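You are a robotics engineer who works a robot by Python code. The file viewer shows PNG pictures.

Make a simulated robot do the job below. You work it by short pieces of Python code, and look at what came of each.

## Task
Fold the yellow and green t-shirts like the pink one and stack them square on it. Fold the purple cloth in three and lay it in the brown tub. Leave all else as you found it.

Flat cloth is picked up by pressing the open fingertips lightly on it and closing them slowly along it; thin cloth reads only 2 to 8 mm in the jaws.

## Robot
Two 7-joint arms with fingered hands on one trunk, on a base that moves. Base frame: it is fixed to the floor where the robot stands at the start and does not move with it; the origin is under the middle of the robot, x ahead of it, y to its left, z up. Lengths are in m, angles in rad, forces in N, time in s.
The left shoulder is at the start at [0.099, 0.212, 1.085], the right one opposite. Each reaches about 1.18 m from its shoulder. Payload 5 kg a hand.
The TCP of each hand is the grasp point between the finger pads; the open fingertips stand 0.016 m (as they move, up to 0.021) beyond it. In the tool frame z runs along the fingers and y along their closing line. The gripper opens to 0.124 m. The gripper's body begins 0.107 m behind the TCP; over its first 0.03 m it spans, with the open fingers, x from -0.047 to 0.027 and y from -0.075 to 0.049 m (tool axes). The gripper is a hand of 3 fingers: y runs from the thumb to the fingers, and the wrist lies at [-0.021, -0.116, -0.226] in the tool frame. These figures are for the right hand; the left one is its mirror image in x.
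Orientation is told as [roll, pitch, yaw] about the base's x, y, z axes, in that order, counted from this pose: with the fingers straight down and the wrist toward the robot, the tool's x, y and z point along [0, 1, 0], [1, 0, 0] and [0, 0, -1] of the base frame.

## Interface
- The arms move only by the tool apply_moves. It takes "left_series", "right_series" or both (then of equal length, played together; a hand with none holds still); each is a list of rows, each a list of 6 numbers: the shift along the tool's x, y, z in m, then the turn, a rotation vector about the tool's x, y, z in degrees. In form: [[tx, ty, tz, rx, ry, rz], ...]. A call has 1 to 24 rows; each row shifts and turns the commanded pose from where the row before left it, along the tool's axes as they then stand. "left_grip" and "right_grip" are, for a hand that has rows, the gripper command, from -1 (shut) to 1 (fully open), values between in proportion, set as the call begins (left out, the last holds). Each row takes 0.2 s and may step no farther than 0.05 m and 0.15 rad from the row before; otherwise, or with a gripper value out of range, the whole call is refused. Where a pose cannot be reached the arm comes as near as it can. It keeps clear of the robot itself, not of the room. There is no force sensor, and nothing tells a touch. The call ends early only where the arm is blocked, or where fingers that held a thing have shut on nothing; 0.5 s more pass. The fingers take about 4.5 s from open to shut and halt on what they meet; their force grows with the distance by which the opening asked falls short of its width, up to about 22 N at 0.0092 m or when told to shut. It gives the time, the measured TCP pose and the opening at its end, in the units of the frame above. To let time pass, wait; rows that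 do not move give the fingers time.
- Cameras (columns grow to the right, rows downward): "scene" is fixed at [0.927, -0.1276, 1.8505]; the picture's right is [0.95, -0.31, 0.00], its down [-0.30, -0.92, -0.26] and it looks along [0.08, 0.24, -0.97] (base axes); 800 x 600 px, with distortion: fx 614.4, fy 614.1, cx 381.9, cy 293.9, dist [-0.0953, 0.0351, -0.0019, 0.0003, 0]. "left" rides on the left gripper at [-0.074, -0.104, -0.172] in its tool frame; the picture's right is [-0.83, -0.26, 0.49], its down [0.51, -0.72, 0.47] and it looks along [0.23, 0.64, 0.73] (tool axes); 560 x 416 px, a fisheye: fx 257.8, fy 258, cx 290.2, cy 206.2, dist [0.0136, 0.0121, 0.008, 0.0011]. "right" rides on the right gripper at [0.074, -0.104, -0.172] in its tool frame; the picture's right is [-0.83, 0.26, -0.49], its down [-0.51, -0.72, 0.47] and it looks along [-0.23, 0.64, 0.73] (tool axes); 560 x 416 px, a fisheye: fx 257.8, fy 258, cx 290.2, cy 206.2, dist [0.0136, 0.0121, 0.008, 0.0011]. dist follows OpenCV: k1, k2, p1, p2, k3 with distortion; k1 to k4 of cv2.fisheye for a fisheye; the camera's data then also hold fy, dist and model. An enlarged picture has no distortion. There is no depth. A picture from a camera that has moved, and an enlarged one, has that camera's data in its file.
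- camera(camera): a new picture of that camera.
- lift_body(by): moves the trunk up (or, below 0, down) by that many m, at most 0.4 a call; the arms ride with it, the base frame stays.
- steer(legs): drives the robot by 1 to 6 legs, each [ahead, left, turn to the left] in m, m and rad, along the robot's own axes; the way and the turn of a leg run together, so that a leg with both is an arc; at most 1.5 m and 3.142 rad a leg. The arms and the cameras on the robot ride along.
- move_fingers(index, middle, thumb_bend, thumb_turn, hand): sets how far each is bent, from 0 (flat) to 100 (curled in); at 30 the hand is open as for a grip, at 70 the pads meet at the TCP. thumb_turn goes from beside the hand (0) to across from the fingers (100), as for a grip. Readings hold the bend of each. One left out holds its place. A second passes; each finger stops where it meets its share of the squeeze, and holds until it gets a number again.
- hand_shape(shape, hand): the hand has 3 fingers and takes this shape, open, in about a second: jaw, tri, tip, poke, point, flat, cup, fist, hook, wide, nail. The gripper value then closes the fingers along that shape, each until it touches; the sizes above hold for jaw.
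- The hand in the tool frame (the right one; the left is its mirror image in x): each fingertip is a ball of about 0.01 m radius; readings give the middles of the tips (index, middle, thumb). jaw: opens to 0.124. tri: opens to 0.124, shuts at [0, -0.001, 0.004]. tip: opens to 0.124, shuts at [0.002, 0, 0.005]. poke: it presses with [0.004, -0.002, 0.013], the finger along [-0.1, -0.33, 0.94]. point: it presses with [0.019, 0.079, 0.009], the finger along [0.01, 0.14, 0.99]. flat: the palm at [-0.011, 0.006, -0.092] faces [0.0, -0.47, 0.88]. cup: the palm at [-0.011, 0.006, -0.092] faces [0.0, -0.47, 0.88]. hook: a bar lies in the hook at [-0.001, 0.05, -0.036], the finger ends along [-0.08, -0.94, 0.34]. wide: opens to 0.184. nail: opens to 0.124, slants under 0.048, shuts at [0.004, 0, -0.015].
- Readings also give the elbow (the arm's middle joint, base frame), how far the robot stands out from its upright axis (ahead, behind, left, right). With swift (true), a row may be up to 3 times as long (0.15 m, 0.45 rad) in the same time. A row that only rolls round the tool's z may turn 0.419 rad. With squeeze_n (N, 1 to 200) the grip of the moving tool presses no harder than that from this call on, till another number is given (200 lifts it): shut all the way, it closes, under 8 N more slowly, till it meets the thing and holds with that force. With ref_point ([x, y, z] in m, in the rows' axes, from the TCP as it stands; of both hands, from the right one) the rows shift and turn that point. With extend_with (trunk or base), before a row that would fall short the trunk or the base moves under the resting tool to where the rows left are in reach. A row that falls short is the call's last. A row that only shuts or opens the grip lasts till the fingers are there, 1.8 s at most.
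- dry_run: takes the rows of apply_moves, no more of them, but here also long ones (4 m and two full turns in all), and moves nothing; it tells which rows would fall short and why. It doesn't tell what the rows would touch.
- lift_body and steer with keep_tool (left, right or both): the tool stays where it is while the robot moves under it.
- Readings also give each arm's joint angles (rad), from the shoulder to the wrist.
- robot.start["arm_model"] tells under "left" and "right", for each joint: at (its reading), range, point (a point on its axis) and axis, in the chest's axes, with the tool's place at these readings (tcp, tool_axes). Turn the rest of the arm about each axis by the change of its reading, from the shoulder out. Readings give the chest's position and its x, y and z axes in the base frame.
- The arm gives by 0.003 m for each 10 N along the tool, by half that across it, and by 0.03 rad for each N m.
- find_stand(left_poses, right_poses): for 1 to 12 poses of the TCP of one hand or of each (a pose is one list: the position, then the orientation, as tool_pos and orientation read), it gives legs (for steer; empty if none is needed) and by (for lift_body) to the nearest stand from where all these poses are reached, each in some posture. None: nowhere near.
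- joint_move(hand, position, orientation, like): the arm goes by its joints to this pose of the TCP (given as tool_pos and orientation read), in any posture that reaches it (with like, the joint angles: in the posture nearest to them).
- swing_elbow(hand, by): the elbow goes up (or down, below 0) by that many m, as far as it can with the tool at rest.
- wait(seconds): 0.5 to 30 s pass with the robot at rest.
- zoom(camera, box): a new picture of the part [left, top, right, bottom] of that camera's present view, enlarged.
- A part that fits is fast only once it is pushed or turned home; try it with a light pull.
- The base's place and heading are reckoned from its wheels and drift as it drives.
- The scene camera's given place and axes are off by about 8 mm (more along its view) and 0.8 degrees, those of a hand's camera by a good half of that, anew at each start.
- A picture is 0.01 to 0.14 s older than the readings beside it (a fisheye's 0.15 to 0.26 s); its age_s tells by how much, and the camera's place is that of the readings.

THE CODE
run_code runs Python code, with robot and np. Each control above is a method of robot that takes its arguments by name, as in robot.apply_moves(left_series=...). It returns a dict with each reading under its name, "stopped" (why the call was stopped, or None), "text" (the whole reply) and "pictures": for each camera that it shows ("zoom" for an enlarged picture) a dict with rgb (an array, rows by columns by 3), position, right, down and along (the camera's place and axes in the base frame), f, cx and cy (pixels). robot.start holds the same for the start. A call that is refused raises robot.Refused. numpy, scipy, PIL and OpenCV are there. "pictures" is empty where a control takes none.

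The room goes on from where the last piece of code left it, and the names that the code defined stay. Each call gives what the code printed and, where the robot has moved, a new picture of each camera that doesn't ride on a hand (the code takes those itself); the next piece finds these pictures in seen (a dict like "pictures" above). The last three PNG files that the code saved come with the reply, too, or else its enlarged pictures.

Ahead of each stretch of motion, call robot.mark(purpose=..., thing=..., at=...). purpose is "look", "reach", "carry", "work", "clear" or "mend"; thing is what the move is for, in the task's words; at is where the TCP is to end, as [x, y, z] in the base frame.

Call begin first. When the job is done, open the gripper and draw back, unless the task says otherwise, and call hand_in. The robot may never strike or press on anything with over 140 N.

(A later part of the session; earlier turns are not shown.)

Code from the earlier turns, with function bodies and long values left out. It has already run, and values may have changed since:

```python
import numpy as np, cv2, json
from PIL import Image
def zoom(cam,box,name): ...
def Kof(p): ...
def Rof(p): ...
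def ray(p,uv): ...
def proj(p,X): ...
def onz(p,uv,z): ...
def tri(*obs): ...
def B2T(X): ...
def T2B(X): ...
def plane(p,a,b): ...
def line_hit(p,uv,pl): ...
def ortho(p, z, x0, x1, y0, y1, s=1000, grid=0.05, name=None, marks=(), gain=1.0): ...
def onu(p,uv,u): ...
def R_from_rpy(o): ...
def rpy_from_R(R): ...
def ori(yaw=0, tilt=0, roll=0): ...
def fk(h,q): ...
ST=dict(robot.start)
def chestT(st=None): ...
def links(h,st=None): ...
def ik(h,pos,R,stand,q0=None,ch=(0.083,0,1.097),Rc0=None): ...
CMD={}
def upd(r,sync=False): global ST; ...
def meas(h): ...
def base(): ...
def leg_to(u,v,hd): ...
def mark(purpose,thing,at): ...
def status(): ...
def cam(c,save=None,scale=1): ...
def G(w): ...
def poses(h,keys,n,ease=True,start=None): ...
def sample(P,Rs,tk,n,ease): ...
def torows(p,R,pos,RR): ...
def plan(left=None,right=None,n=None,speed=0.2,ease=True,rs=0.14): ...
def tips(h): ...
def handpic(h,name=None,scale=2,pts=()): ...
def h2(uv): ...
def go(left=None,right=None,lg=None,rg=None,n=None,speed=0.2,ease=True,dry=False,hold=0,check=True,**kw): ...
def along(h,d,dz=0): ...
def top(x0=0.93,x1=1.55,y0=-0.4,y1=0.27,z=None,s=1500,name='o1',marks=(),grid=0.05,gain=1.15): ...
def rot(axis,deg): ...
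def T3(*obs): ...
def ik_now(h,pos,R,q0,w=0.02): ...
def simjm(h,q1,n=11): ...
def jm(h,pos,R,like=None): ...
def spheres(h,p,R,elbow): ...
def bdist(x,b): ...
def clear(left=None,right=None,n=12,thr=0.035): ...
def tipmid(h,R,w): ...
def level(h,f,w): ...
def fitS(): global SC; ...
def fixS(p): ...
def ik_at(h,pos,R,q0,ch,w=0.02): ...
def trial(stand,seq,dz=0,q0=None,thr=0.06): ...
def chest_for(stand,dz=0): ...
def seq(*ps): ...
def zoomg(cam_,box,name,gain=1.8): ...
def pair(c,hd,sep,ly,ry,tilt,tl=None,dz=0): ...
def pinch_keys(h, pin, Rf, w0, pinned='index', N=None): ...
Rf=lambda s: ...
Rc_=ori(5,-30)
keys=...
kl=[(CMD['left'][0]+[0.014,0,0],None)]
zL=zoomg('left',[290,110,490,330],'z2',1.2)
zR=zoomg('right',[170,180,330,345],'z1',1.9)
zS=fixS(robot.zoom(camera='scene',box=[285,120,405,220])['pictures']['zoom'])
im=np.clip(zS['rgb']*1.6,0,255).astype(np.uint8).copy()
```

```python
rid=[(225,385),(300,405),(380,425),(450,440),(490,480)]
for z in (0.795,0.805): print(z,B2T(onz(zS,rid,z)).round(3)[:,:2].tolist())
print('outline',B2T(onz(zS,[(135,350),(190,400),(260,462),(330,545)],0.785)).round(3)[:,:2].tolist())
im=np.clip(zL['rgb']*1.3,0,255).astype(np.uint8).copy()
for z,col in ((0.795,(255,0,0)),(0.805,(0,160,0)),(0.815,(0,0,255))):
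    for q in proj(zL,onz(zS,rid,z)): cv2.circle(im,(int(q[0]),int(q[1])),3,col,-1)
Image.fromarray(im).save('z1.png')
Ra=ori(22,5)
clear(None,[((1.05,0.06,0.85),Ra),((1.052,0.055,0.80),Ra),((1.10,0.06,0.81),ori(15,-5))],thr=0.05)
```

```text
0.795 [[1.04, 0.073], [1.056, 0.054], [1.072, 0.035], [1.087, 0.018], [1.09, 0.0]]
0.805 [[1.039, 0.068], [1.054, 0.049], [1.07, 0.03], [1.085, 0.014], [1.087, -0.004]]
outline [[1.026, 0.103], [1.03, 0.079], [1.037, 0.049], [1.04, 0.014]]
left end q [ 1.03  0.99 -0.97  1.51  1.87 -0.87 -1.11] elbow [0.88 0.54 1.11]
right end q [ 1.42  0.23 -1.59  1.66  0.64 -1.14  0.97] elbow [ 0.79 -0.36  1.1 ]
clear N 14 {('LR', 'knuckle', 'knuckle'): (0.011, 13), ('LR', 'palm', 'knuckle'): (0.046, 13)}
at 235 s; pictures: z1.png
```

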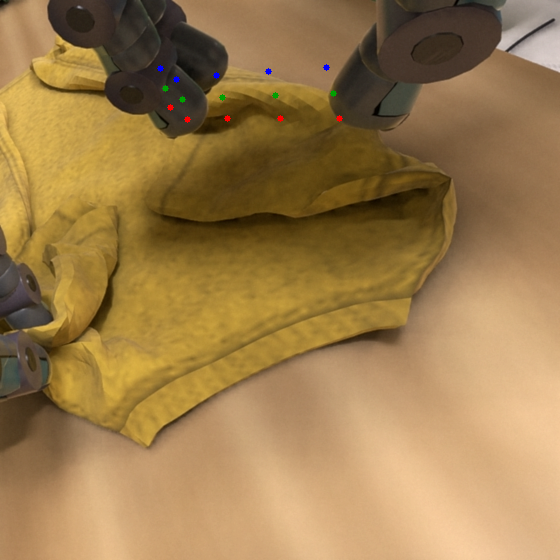

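```python
Ra=ori(24,8); pg=np.array([1.057,0.042,0.802])
mark('reach','yellow t-shirt',pg)
go(right=[((1.057,0.05,0.845),ori(12,8)),((1.056,0.042,0.822),Ra),(pg,Ra)],rg=G(0.03),speed=0.15)
print(tips('right').round(4))
go(right=[(pg+[0.003,0.001,0],Ra)],rg=-1,n=6,hold=2)
mark('work','yellow t-shirt',(1.10,0.045,0.812))
keys=[((1.072,0.043,0.82),ori(20,8)),((1.092,0.045,0.821),ori(12,8)),((1.105,0.045,0.811),ori(5,8))]
clear(None,keys,thr=0.04)
go(right=keys,speed=0.07)
pR=handpic('right'); zL=zoomg('left',[290,110,490,330],'z2',1.2); top(0.95,1.45,-0.35,0.25)
```

```text
[[1.0744 0.0595 0.8016]
 [1.0853 0.0382 0.8014]
 [1.0324 0.0315 0.7962]]
left end q [ 1.03  0.99 -0.97  1.51  1.87 -0.87 -1.11] elbow [0.88 0.54 1.11]
right end q [ 1.33  0.29 -1.58  1.77  0.26 -1.18  1.24] elbow [ 0.76 -0.38  1.06]
clear N 12 {('LR', 'knuckle', 'knuckle'): (0.035, 11)}
at 243 s; pictures: scene, right.png, z2.png, o1.png
```

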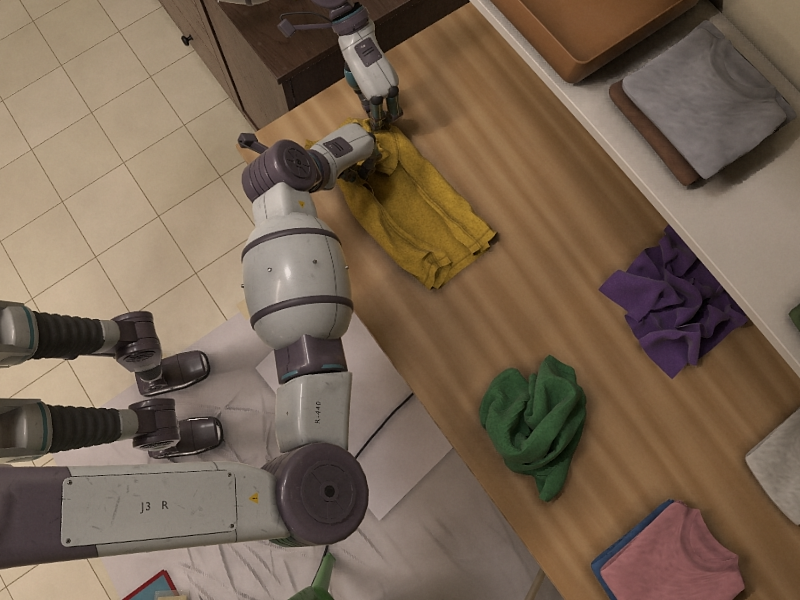

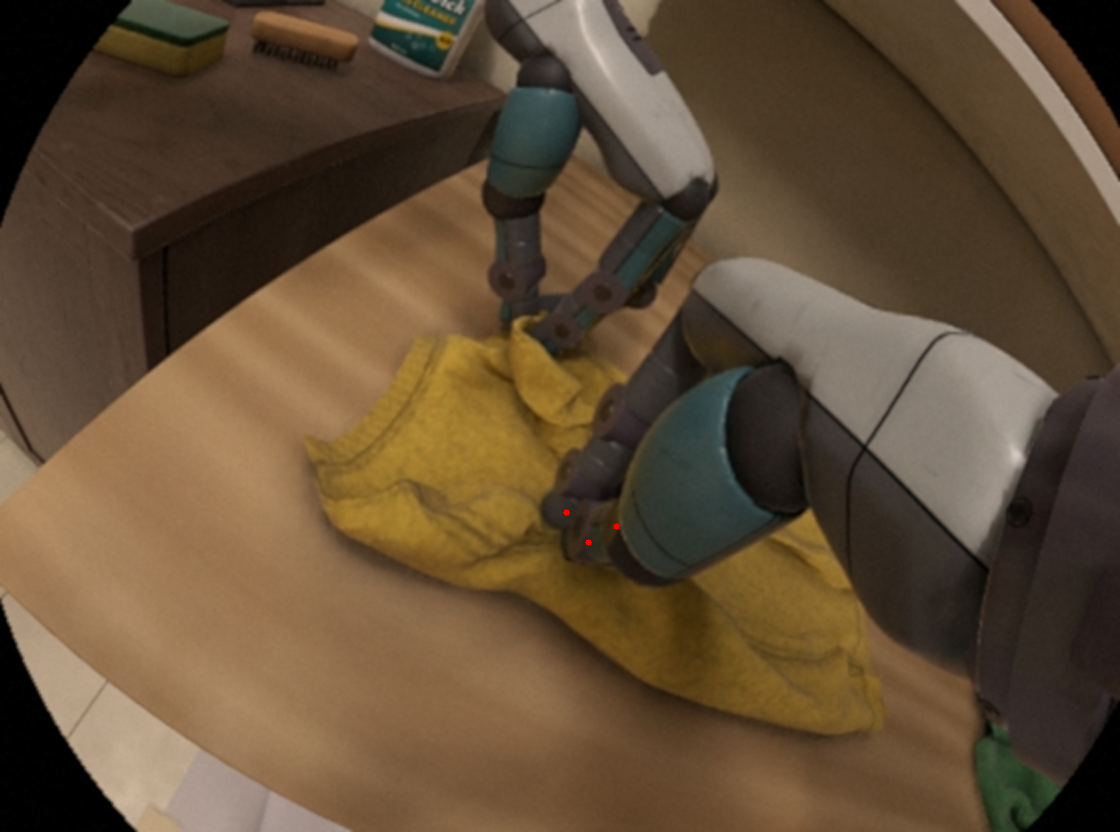

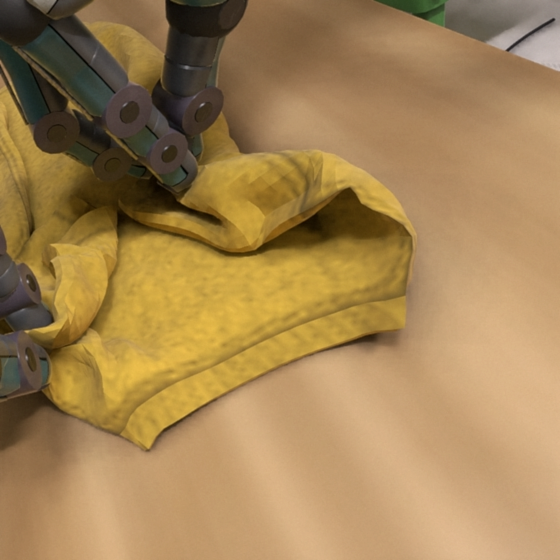

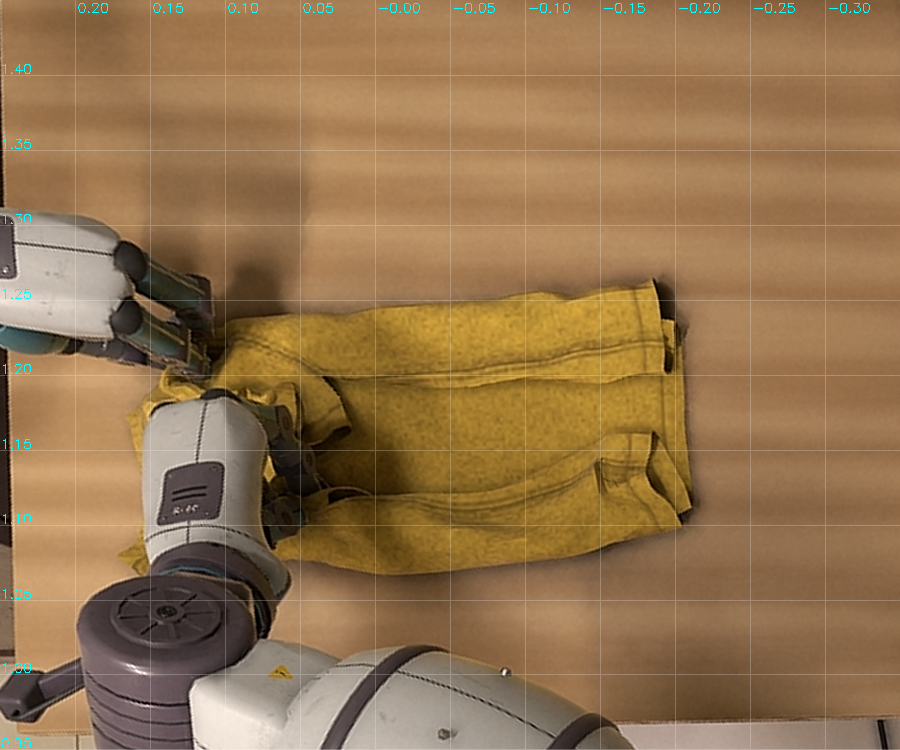

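```python
mark('clear','yellow t-shirt',(1.09,0.05,0.85))
go(right=[((1.094,0.044,0.808),ori(5,8))],rg=G(0.026),n=5)
mark('reach','yellow t-shirt',(1.075,0.125,0.80))
keys=[((1.088,0.05,0.845),ori(0,8)),((1.06,0.125,0.848),ori(-46,4))]
clear(None,keys,thr=0.04)
go(right=keys,rg=G(0.036),speed=0.18)
pR=handpic('right'); zL=zoomg('left',[290,110,490,330],'z2',1.2); 
ortho(pR,0.79,1.0,1.26,-0.05,0.21,s=3000,name='o2',gain=1.6,grid=0.02,marks=tips('right'))
```

```text
left end q [ 1.03  0.99 -0.97  1.5   1.87 -0.87 -1.11] elbow [0.88 0.54 1.11]
right end q [ 1.28 -0.08 -1.54  1.61  0.29 -1.99  1.93] elbow [ 0.81 -0.21  1.04]
clear N 12 {}
at 247 s; pictures: scene, right.png, z2.png, o2.png
```

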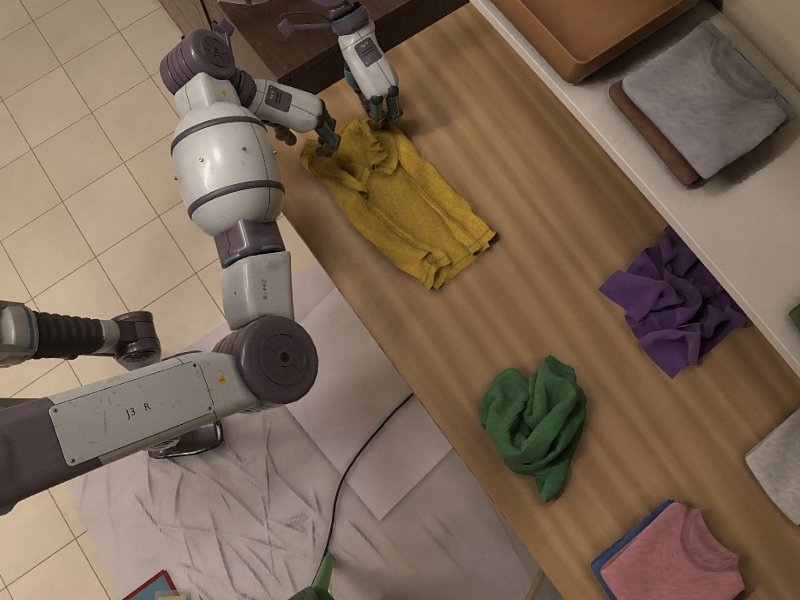

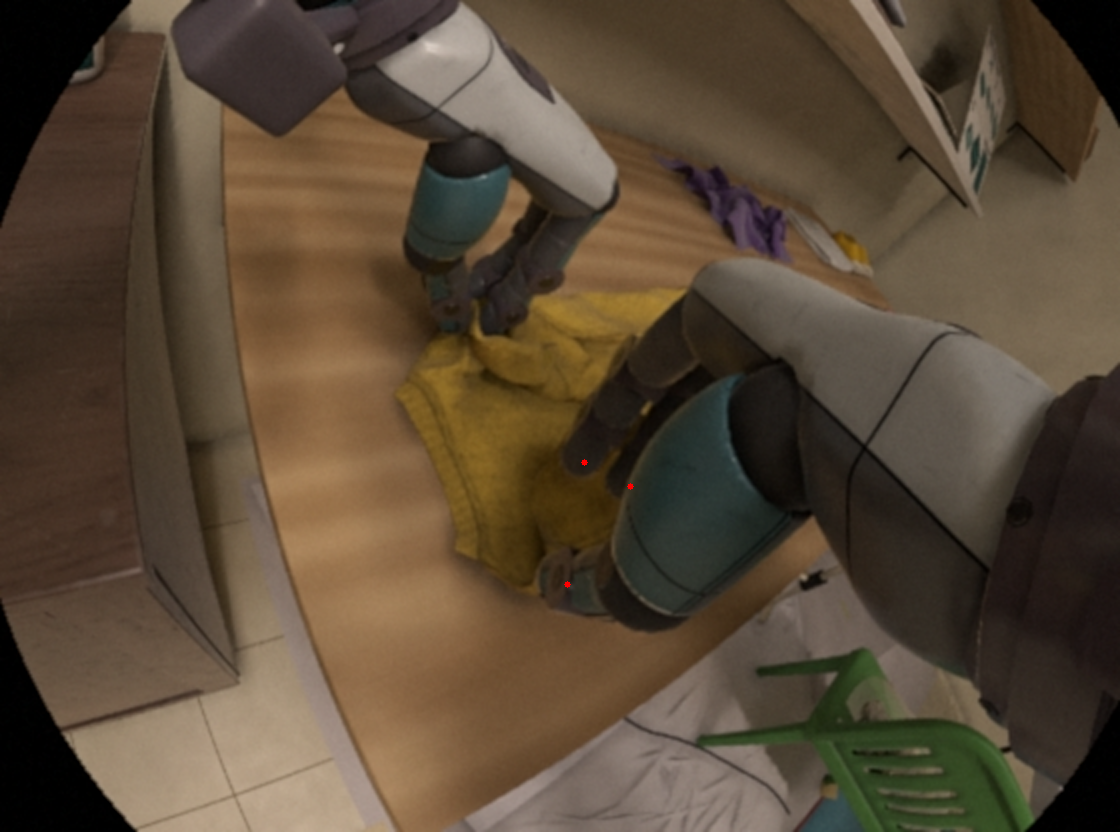

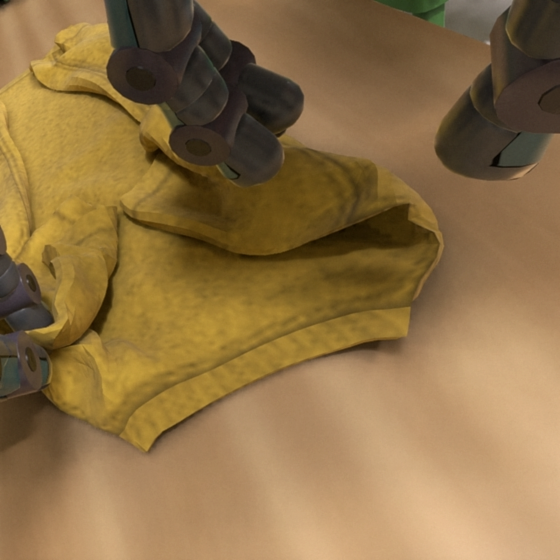

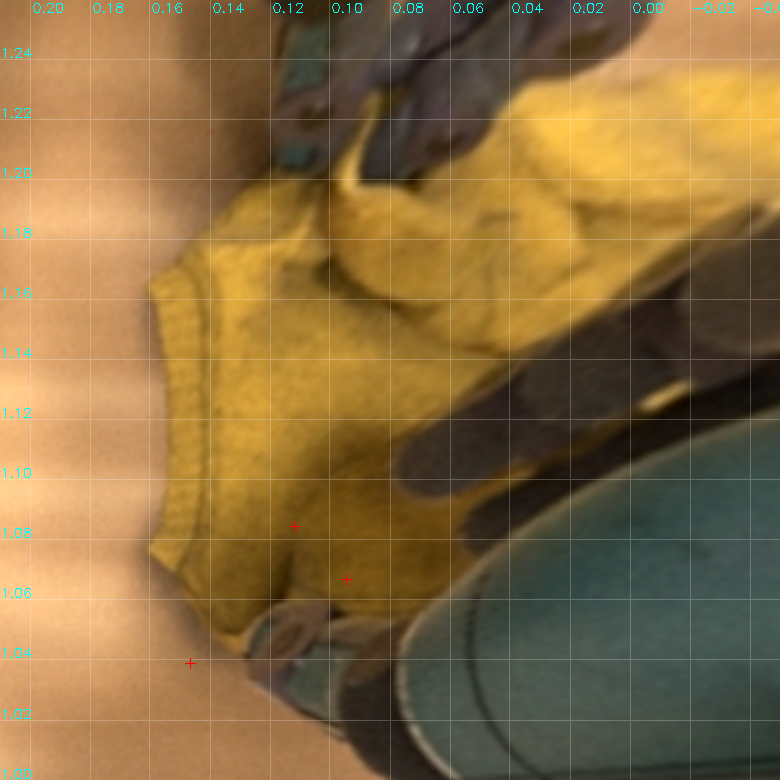

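```python
Rs=ori(-46,5); pg=np.array([1.057,0.119,0.7985])
go(right=[(pg,Rs)],rg=G(0.04),n=5)
print(tips('right').round(4))
go(right=[(along('right',0.004),Rs)],rg=-1,n=7,hold=2,ease=False)
print(tips('right').round(4))
mark('work','yellow t-shirt',(1.10,-0.19,0.82))
kl=[((1.205,0.113,0.83),ori(-86,8)),((1.213,0.10,0.865),ori(-84,6))]
kr=[((1.057,0.118,0.825),Rs),((1.058,0.098,0.865),ori(-45,5))]
clear(kl,kr,thr=0.04)
go(kl,kr,speed=0.1)
pR=handpic('right'); pL=handpic('left'); top(0.95,1.45,-0.35,0.25)
```

```text
[[1.0826 0.1041 0.7962]
 [1.0652 0.0865 0.7955]
 [1.0347 0.1414 0.7922]]
[[1.0619 0.1198 0.7968]
 [1.0523 0.0996 0.7959]
 [1.0489 0.1202 0.7948]]
left end q [ 1.14  1.01 -1.01  1.58  1.74 -0.9  -0.86] elbow [0.9  0.54 1.14]
right end q [ 1.35 -0.02 -1.58  1.69  0.36 -1.99  1.97] elbow [ 0.82 -0.25  1.07]
clear N 12 {}
at 254 s; pictures: scene, right.png, left.png, o1.png
```

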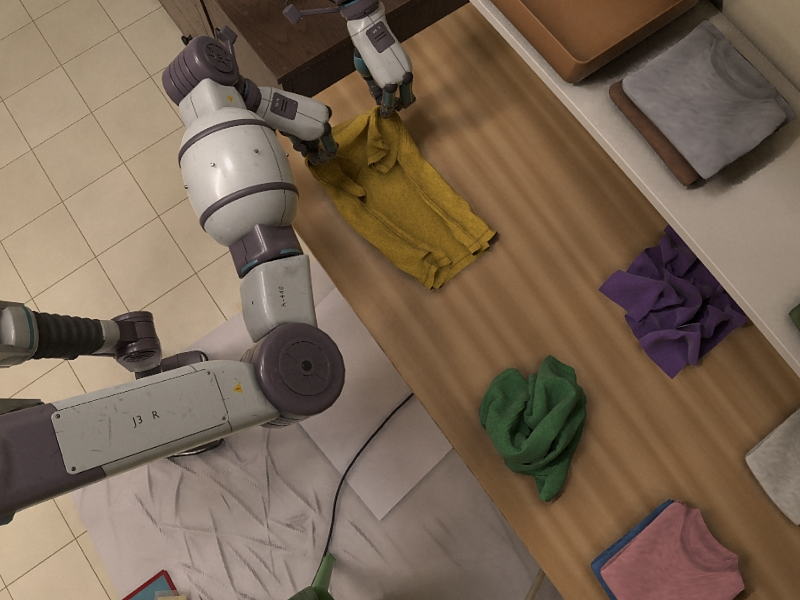

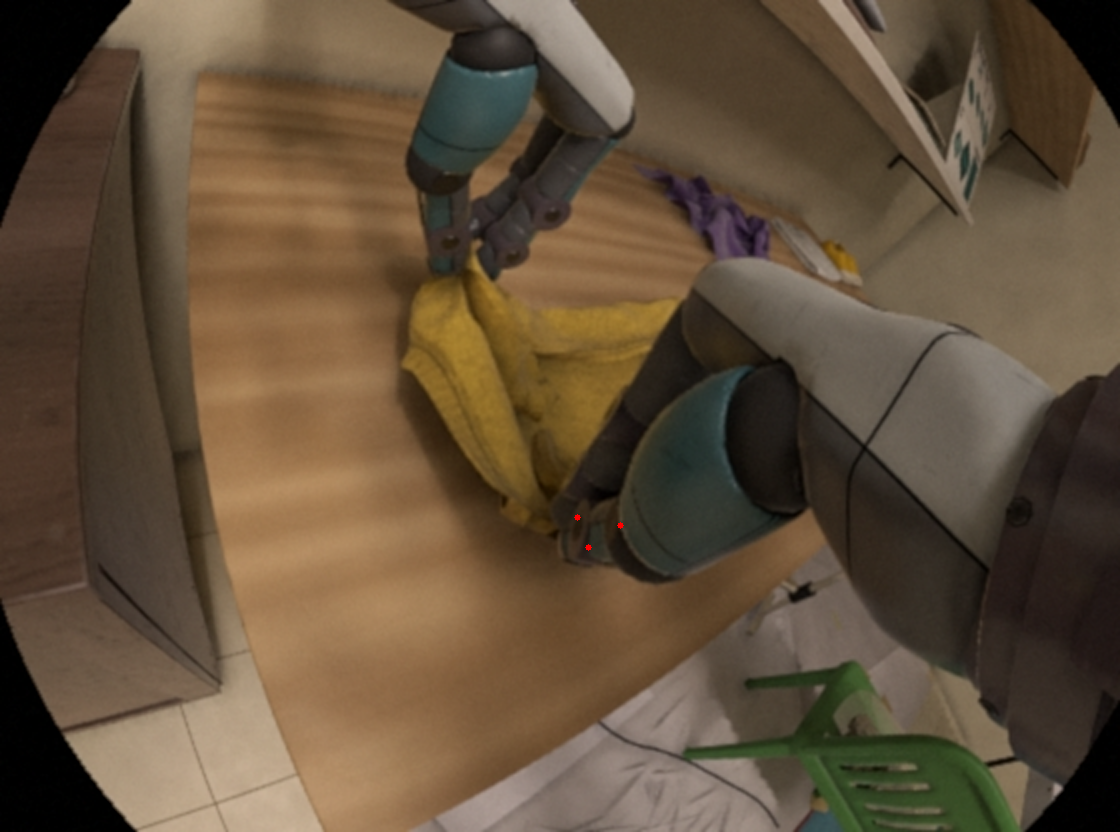

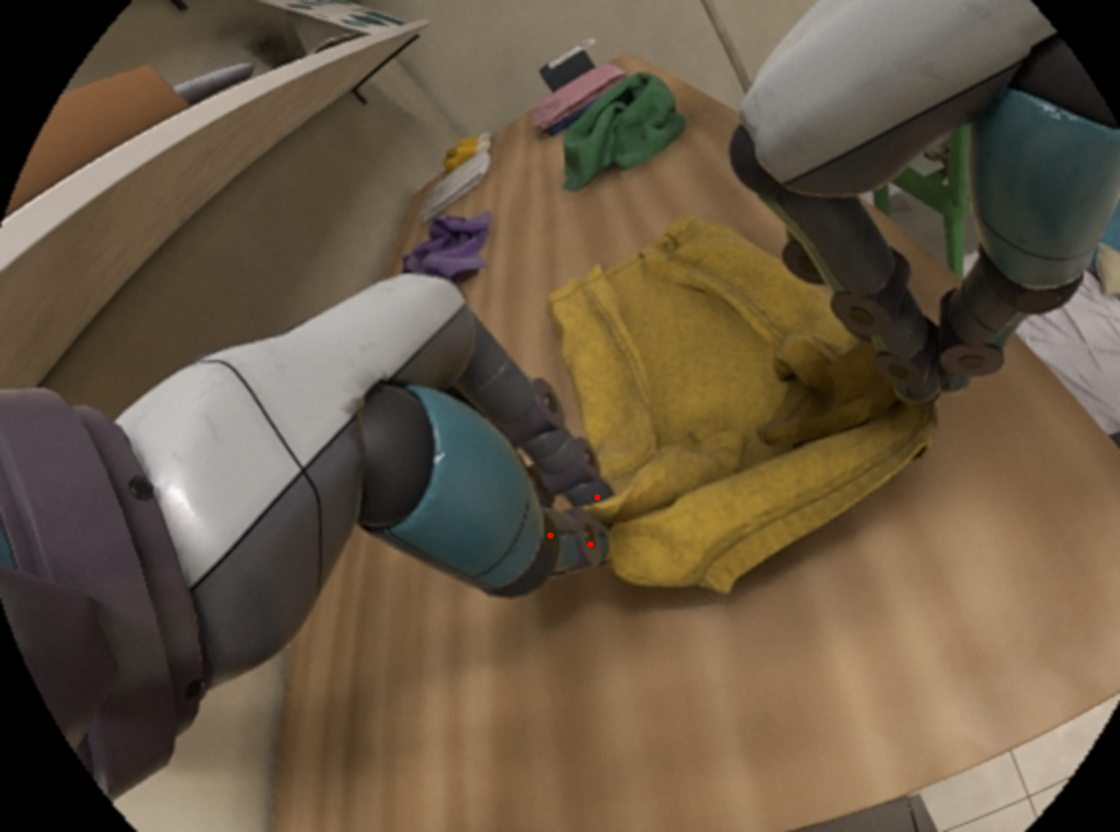

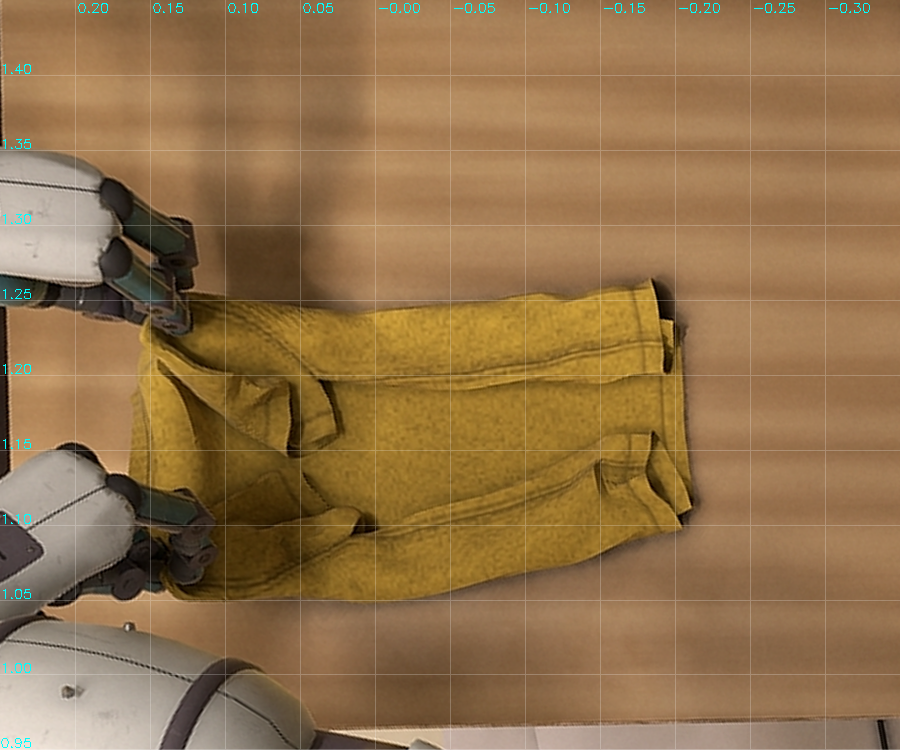

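```python
def hf(s,z,hd=-82,sep=0.155,ly=-84,ry=-45,tilt=5):
    c=np.array([1.135,0.10,0])+s*np.array([0.145,-0.989,0]); c[2]=z
    return pair(c,hd,sep,ly,ry,tilt)
for stand in [(0.449,0.064,-20),(0.52,0.10,-40),(0.55,0.05,-45),(0.58,0.12,-55)]:
    S=[hf(0.07,0.915),hf(0.14,0.93,ry=-50,tilt=0),hf(0.28,0.81,ry=-60,tilt=-15),hf(0.28,0.80,ry=-65,tilt=0)]
    trial(stand,S,0.0,thr=0.04)
print({k:v for k,v in ST.items() if 'stand' in k})
```

```text
stand (0.449, 0.064, -20) 0.0
0  | l e0.000 q2 0.93 q4 1.60 q6 -0.97 elb [0.93 0.51 1.14] {} | r e0.000 q2 0.13 q4 1.82 q6 -1.96 elb [ 0.83 -0.32  1.13] {} (0.055, 'cam', 'cam')
1  | l e0.000 q2 0.79 q4 1.53 q6 -1.05 elb [0.97 0.44 1.15] {} | r e0.000 q2 0.25 q4 1.84 q6 -1.93 elb [ 0.81 -0.38  1.14] {} (0.036, 'cam', 'cam')
2  | l e0.000 q2 0.36 q4 1.05 q6 -1.12 elb [1.   0.24 1.12] {'shelf': (0.019, 'wrist'), 'tub': (0.035, 'wrist')} | r e0.000 q2 0.45 q4 1.63 q6 -1.62 elb [ 0.73 -0.45  1.1 ] {} (-0.003, 'cam', 'cam')
3  | l e0.000 q2 0.46 q4 1.15 q6 -0.92 elb [0.98 0.29 1.09] {} | r e0.000 q2 0.39 q4 1.65 q6 -1.77 elb [ 0.74 -0.42  1.09] {} (0.003, 'cam', 'cam')
stand (0.52, 0.1, -40) 0.0
0  | l e0.000 q2 1.47 q4 1.96 q6 -0.58 elb [1.04 0.56 1.27] {} | r e0.000 q2 -0.07 q4 1.88 q6 -1.96 elb [ 0.79 -0.31  1.1 ] {} (0.055, 'cam', 'cam')
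1  | l e0.000 q2 1.29 q4 1.91 q6 -0.81 elb [1.08 0.5  1.22] {} | r e0.000 q2 0.04 q4 1.88 q6 -1.93 elb [ 0.76 -0.35  1.11] {} (0.036, 'cam', 'cam')
2  | l e0.000 q2 0.84 q4 1.51 q6 -1.05 elb [1.13 0.3  1.13] {'shelf': (0.019, 'wrist'), 'tub': (0.035, 'wrist')} | r e0.000 q2 0.22 q4 1.62 q6 -1.65 elb [ 0.69 -0.4   1.07] {} (-0.003, 'cam', 'cam')
3  | l e0.000 q2 0.93 q4 1.58 q6 -0.75 elb [1.11 0.36 1.12] {} | r e0.000 q2 0.17 q4 1.66 q6 -1.76 elb [ 0.7  -0.39  1.06] {} (0.003, 'cam', 'cam')
stand (0.55, 0.05, -45) 0.0
0  | l e0.000 q2 1.72 q4 2.07 q6 -0.38 elb [1.06 0.52 1.35] {} | r e0.000 q2 -0.23 q4 1.88 q6 -1.96 elb [ 0.84 -0.33  1.14] {} (0.055, 'cam', 'cam')
1  | l e0.000 q2 1.56 q4 2.05 q6 -0.62 elb [1.1  0.48 1.3 ] {} | r e0.000 q2 -0.11 q4 1.89 q6 -1.93 elb [ 0.81 -0.38  1.14] {} (0.036, 'cam', 'cam')
2  | l e0.000 q2 1.08 q4 1.71 q6 -0.95 elb [1.17 0.31 1.17] {'shelf': (0.019, 'wrist'), 'tub': (0.035, 'wrist')} | r e0.000 q2 0.11 q4 1.67 q6 -1.63 elb [ 0.72 -0.44  1.09] {} (-0.003, 'cam', 'cam')
3  | l e0.000 q2 1.17 q4 1.76 q6 -0.61 elb [1.15 0.35 1.18] {} | r e0.000 q2 0.05 q4 1.69 q6 -1.77 elb [ 0.74 -0.42  1.09] {} (0.003, 'cam', 'cam')
stand (0.58, 0.12, -55) 0.0
0  | l e0.001 q2 1.84 q4 2.19 q6 -0.23 elb [1.13 0.52 1.39] {} | r e0.000 q2 -0.18 q4 1.96 q6 -1.95 elb [ 0.76 -0.3   1.08] {} (0.055, 'cam', 'cam')
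1  | l e0.000 q2 1.68 q4 2.15 q6 -0.51 elb [1.17 0.49 1.34] {} | r e0.000 q2 -0.09 q4 1.94 q6 -1.93 elb [ 0.74 -0.33  1.09] {} (0.036, 'cam', 'cam')
2  | l e0.000 q2 1.18 q4 1.78 q6 -0.90 elb [1.23 0.31 1.2 ] {'shelf': (0.013, 'fore2'), 'tub': (0.019, 'fore2')} | r e0.000 q2 0.07 q4 1.64 q6 -1.65 elb [ 0.67 -0.37  1.05] {} (-0.003, 'cam', 'cam')
3  | l e0.000 q2 1.27 q4 1.83 q6 -0.54 elb [1.22 0.35 1.2 ] {'shelf': (0.021, 'fore2'), 'tub': (0.028, 'fore2')} | r e0.000 q2 0.05 q4 1.69 q6 -1.73 elb [ 0.67 -0.35  1.04] {} (0.003, 'cam', 'cam')
{'stands out': [0.75, 0.26, 0.69, 0.28]}
at 254 s; pictures: none, as the robot has not moved
```

```python
ks=[hf(0.06,0.912),hf(0.135,0.933,tilt=2),hf(0.205,0.905,tilt=-3),hf(0.255,0.86,tilt=-8)]
kl,kr=seq(*ks); clear(kl,kr,thr=0.04)
go(kl,kr,speed=0.13)
pR=handpic('right'); pL=handpic('left'); top(0.95,1.45,-0.35,0.25)
```

```text
left end q [ 1.43  0.5  -1.22  1.24  1.38 -1.09 -0.51] elbow [1.   0.3  1.13]
right end q [ 1.42  0.46 -1.44  1.77  0.64 -1.64  1.71] elbow [ 0.73 -0.46  1.12]
clear N 12 {('left', 'wrist', 'shelf'): (0.019, 11), ('left', 'wrist', 'tub'): (0.027, 11), ('LR', 'cam', 'cam'): (0.033, 11)}
at 258 s; pictures: scene, right.png, left.png, o1.png
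```

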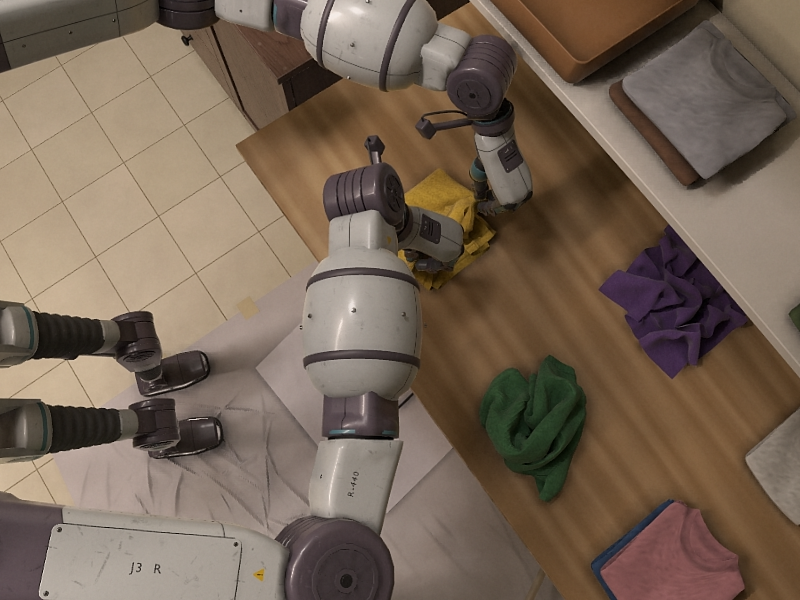

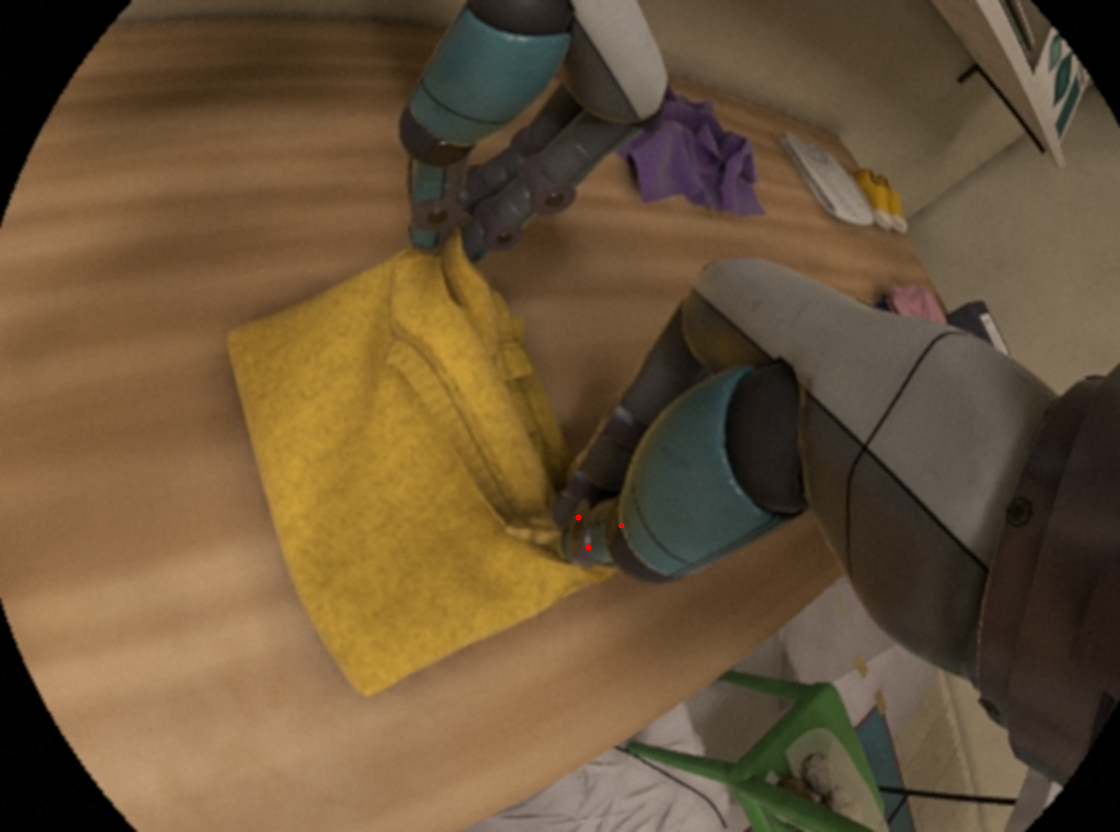

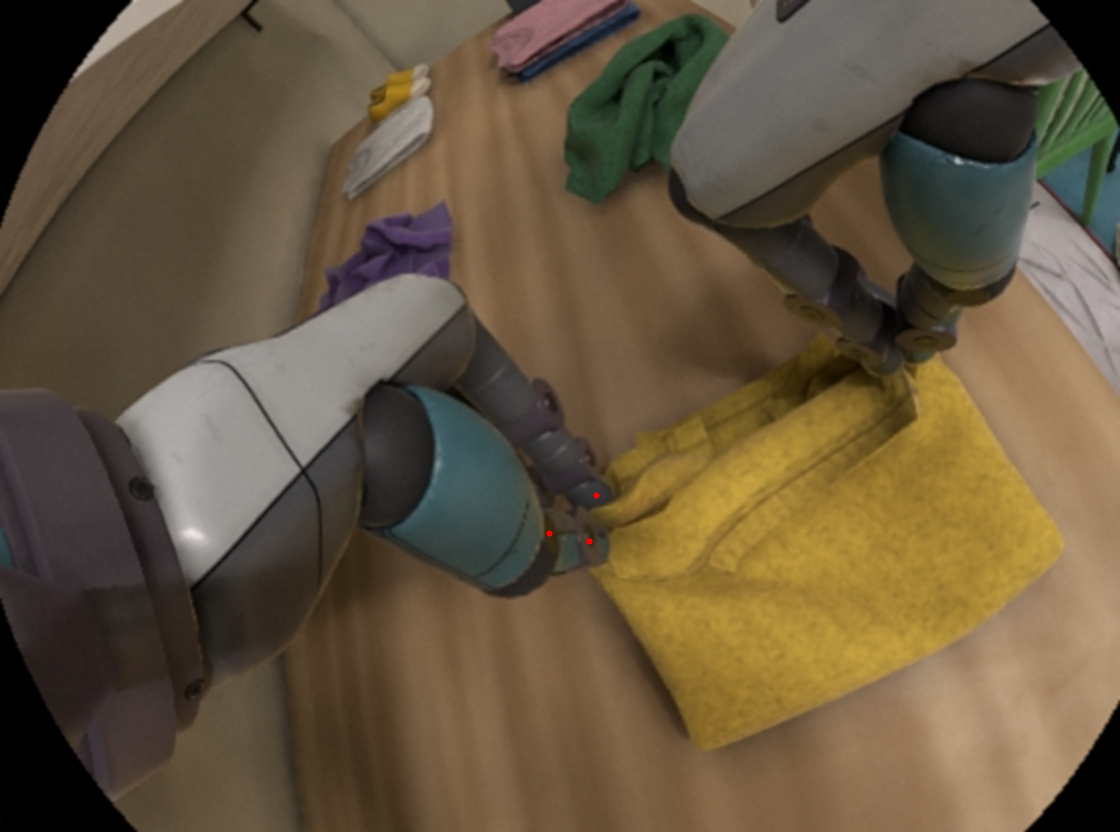

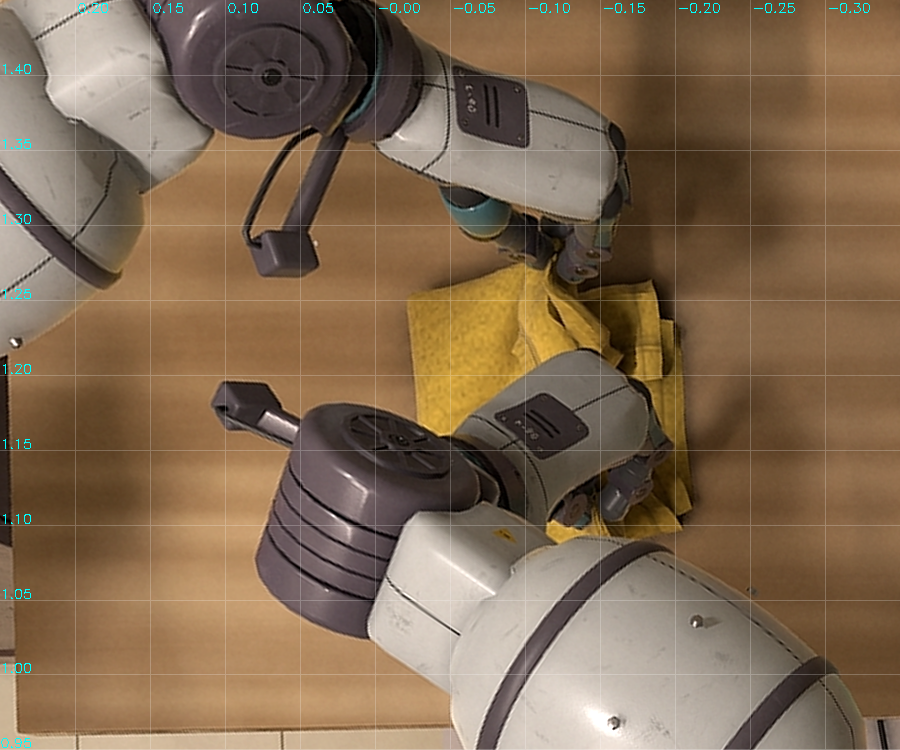

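```python
for z in (0.785,0.795):
    print(z,'R fold',B2T(onz(pR,h2([(230,335),(280,540),(368,695),(500,632)]),z)).round(3)[:,:2].tolist(),'hem',B2T(onz(pR,h2([(525,325),(535,375),(570,450)]),z)).round(3)[:,:2].tolist())
    print(z,'L fold',B2T(onz(pL,h2([(705,748),(920,665),(1063,545),(975,410)]),z)).round(3)[:,:2].tolist(),'hem',B2T(onz(pL,h2([(636,435),(750,385),(822,335)]),z)).round(3)[:,:2].tolist())
print(T3((pR,h2((230,335))),(pL,h2((705,748)))),T3((pR,h2((368,695))),(pL,h2((1063,545)))))
print('collar tips',T3((pR,h2((388,362))),(pL,h2((728,572)))),T3((pR,h2((505,530))),(pL,h2((917,418)))))
zR=zoomg('right',[170,100,330,310],'z1',1.3); zL=zoomg('left',[280,150,480,330],'z2',1.3); status()
```

```text
0.785 R fold [[1.245, -0.035], [1.132, -0.042], [1.05, -0.059], [1.056, -0.133]] hem [[1.224, -0.211], [1.189, -0.206], [1.139, -0.211]]
0.785 L fold [[1.245, -0.027], [1.136, -0.031], [1.049, -0.051], [1.057, -0.13]] hem [[1.231, -0.202], [1.159, -0.2], [1.109, -0.208]]
0.795 R fold [[1.239, -0.035], [1.13, -0.042], [1.051, -0.059], [1.058, -0.13]] hem [[1.219, -0.205], [1.185, -0.2], [1.137, -0.205]]
0.795 L fold [[1.242, -0.029], [1.137, -0.033], [1.053, -0.051], [1.061, -0.128]] hem [[1.228, -0.197], [1.16, -0.195], [1.112, -0.203]]
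(array([ 1.2421, -0.0317,  0.7918]), [0.0036, 0.0036]) (array([ 1.0527, -0.0552,  0.7963]), [0.004, 0.004])
collar tips (array([ 1.2028, -0.1096,  0.8081]), [0.0042, 0.0042]) (array([ 1.1038, -0.1283,  0.8445]), [0.0038, 0.0038])
t 257.5 base [  0.449   0.064 -20.054] chest [0.4744 0.0549 1.3242]
left tcp [ 1.2482 -0.1411  0.8607] err [-0.0005  0.0003  0.0007] rot err [-0.002 -0.     0.003] w 0.0 elbow [1.   0.3  1.13] q [ 1.43  0.5  -1.22  1.24  1.38 -1.08 -0.51] bend [69.0, 72.0, 70.0, 100.0]
right tcp [ 1.095  -0.163   0.8609] err [-0.0002  0.      0.0009] rot err [-0.001  0.006  0.005] w 0.0 elbow [ 0.74 -0.46  1.13] q [ 1.46  0.46 -1.49  1.76  0.67 -1.62  1.73] bend [71.0, 70.0, 70.0, 100.0]
at 258 s; pictures: z1.png, z2.png
```

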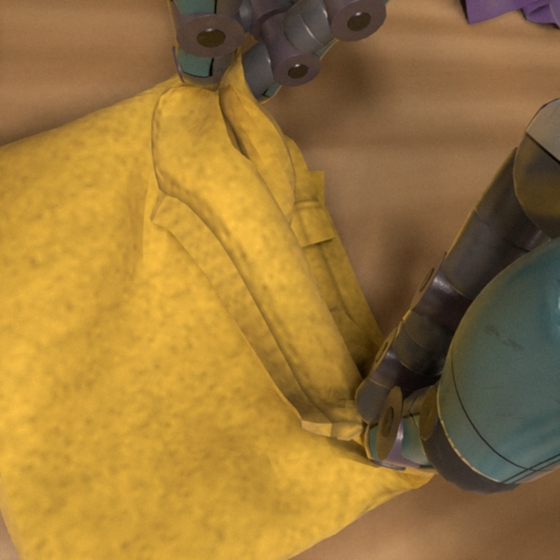

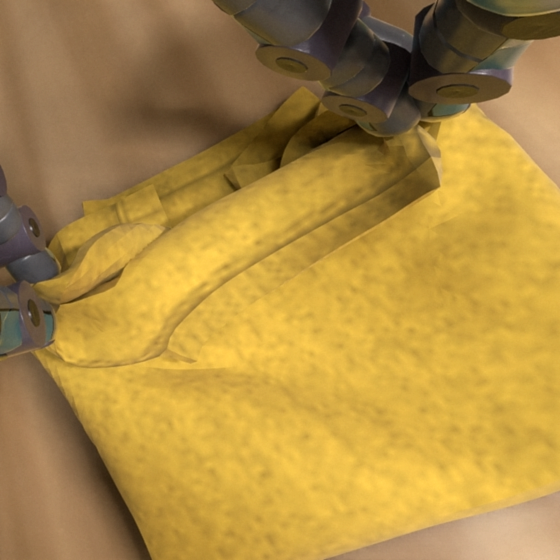

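```python
ks=[pair((1.168,-0.173,0.838),-82,0.157,-84,-45,-10),pair((1.167,-0.184,0.815),-82,0.157,-84,-45,-10)]
kl,kr=seq(*ks); clear(kl,kr,thr=0.03)
go(kl,kr,speed=0.08)
mark('clear','yellow t-shirt',(1.09,-0.2,0.86))
go([(along('left',0.014),None)],[(along('right',0.014),None)],lg=G(0.03),rg=G(0.03),n=6,ease=False)
go([(along('left',0.012,0.015),None),(along('left',0.015,0.05)+[-0.015,0,0],ori(-84,0))],[(along('right',0.012,0.015),None),(along('right',0.015,0.05)+[-0.015,0,0],ori(-45,0))],speed=0.1)
pR=handpic('right'); pL=handpic('left')
```

```text
left end q [ 1.41  0.4  -1.25  1.12  1.35 -1.06 -0.53] elbow [1.   0.26 1.11]
right end q [ 1.42  0.51 -1.5   1.72  0.66 -1.52  1.7 ] elbow [ 0.72 -0.47  1.12]
clear N 12 {('left', 'wrist', 'shelf'): (0.019, 0), ('left', 'wrist', 'tub'): (0.027, 0)}
at 262 s; pictures: scene, right.png, left.png
```

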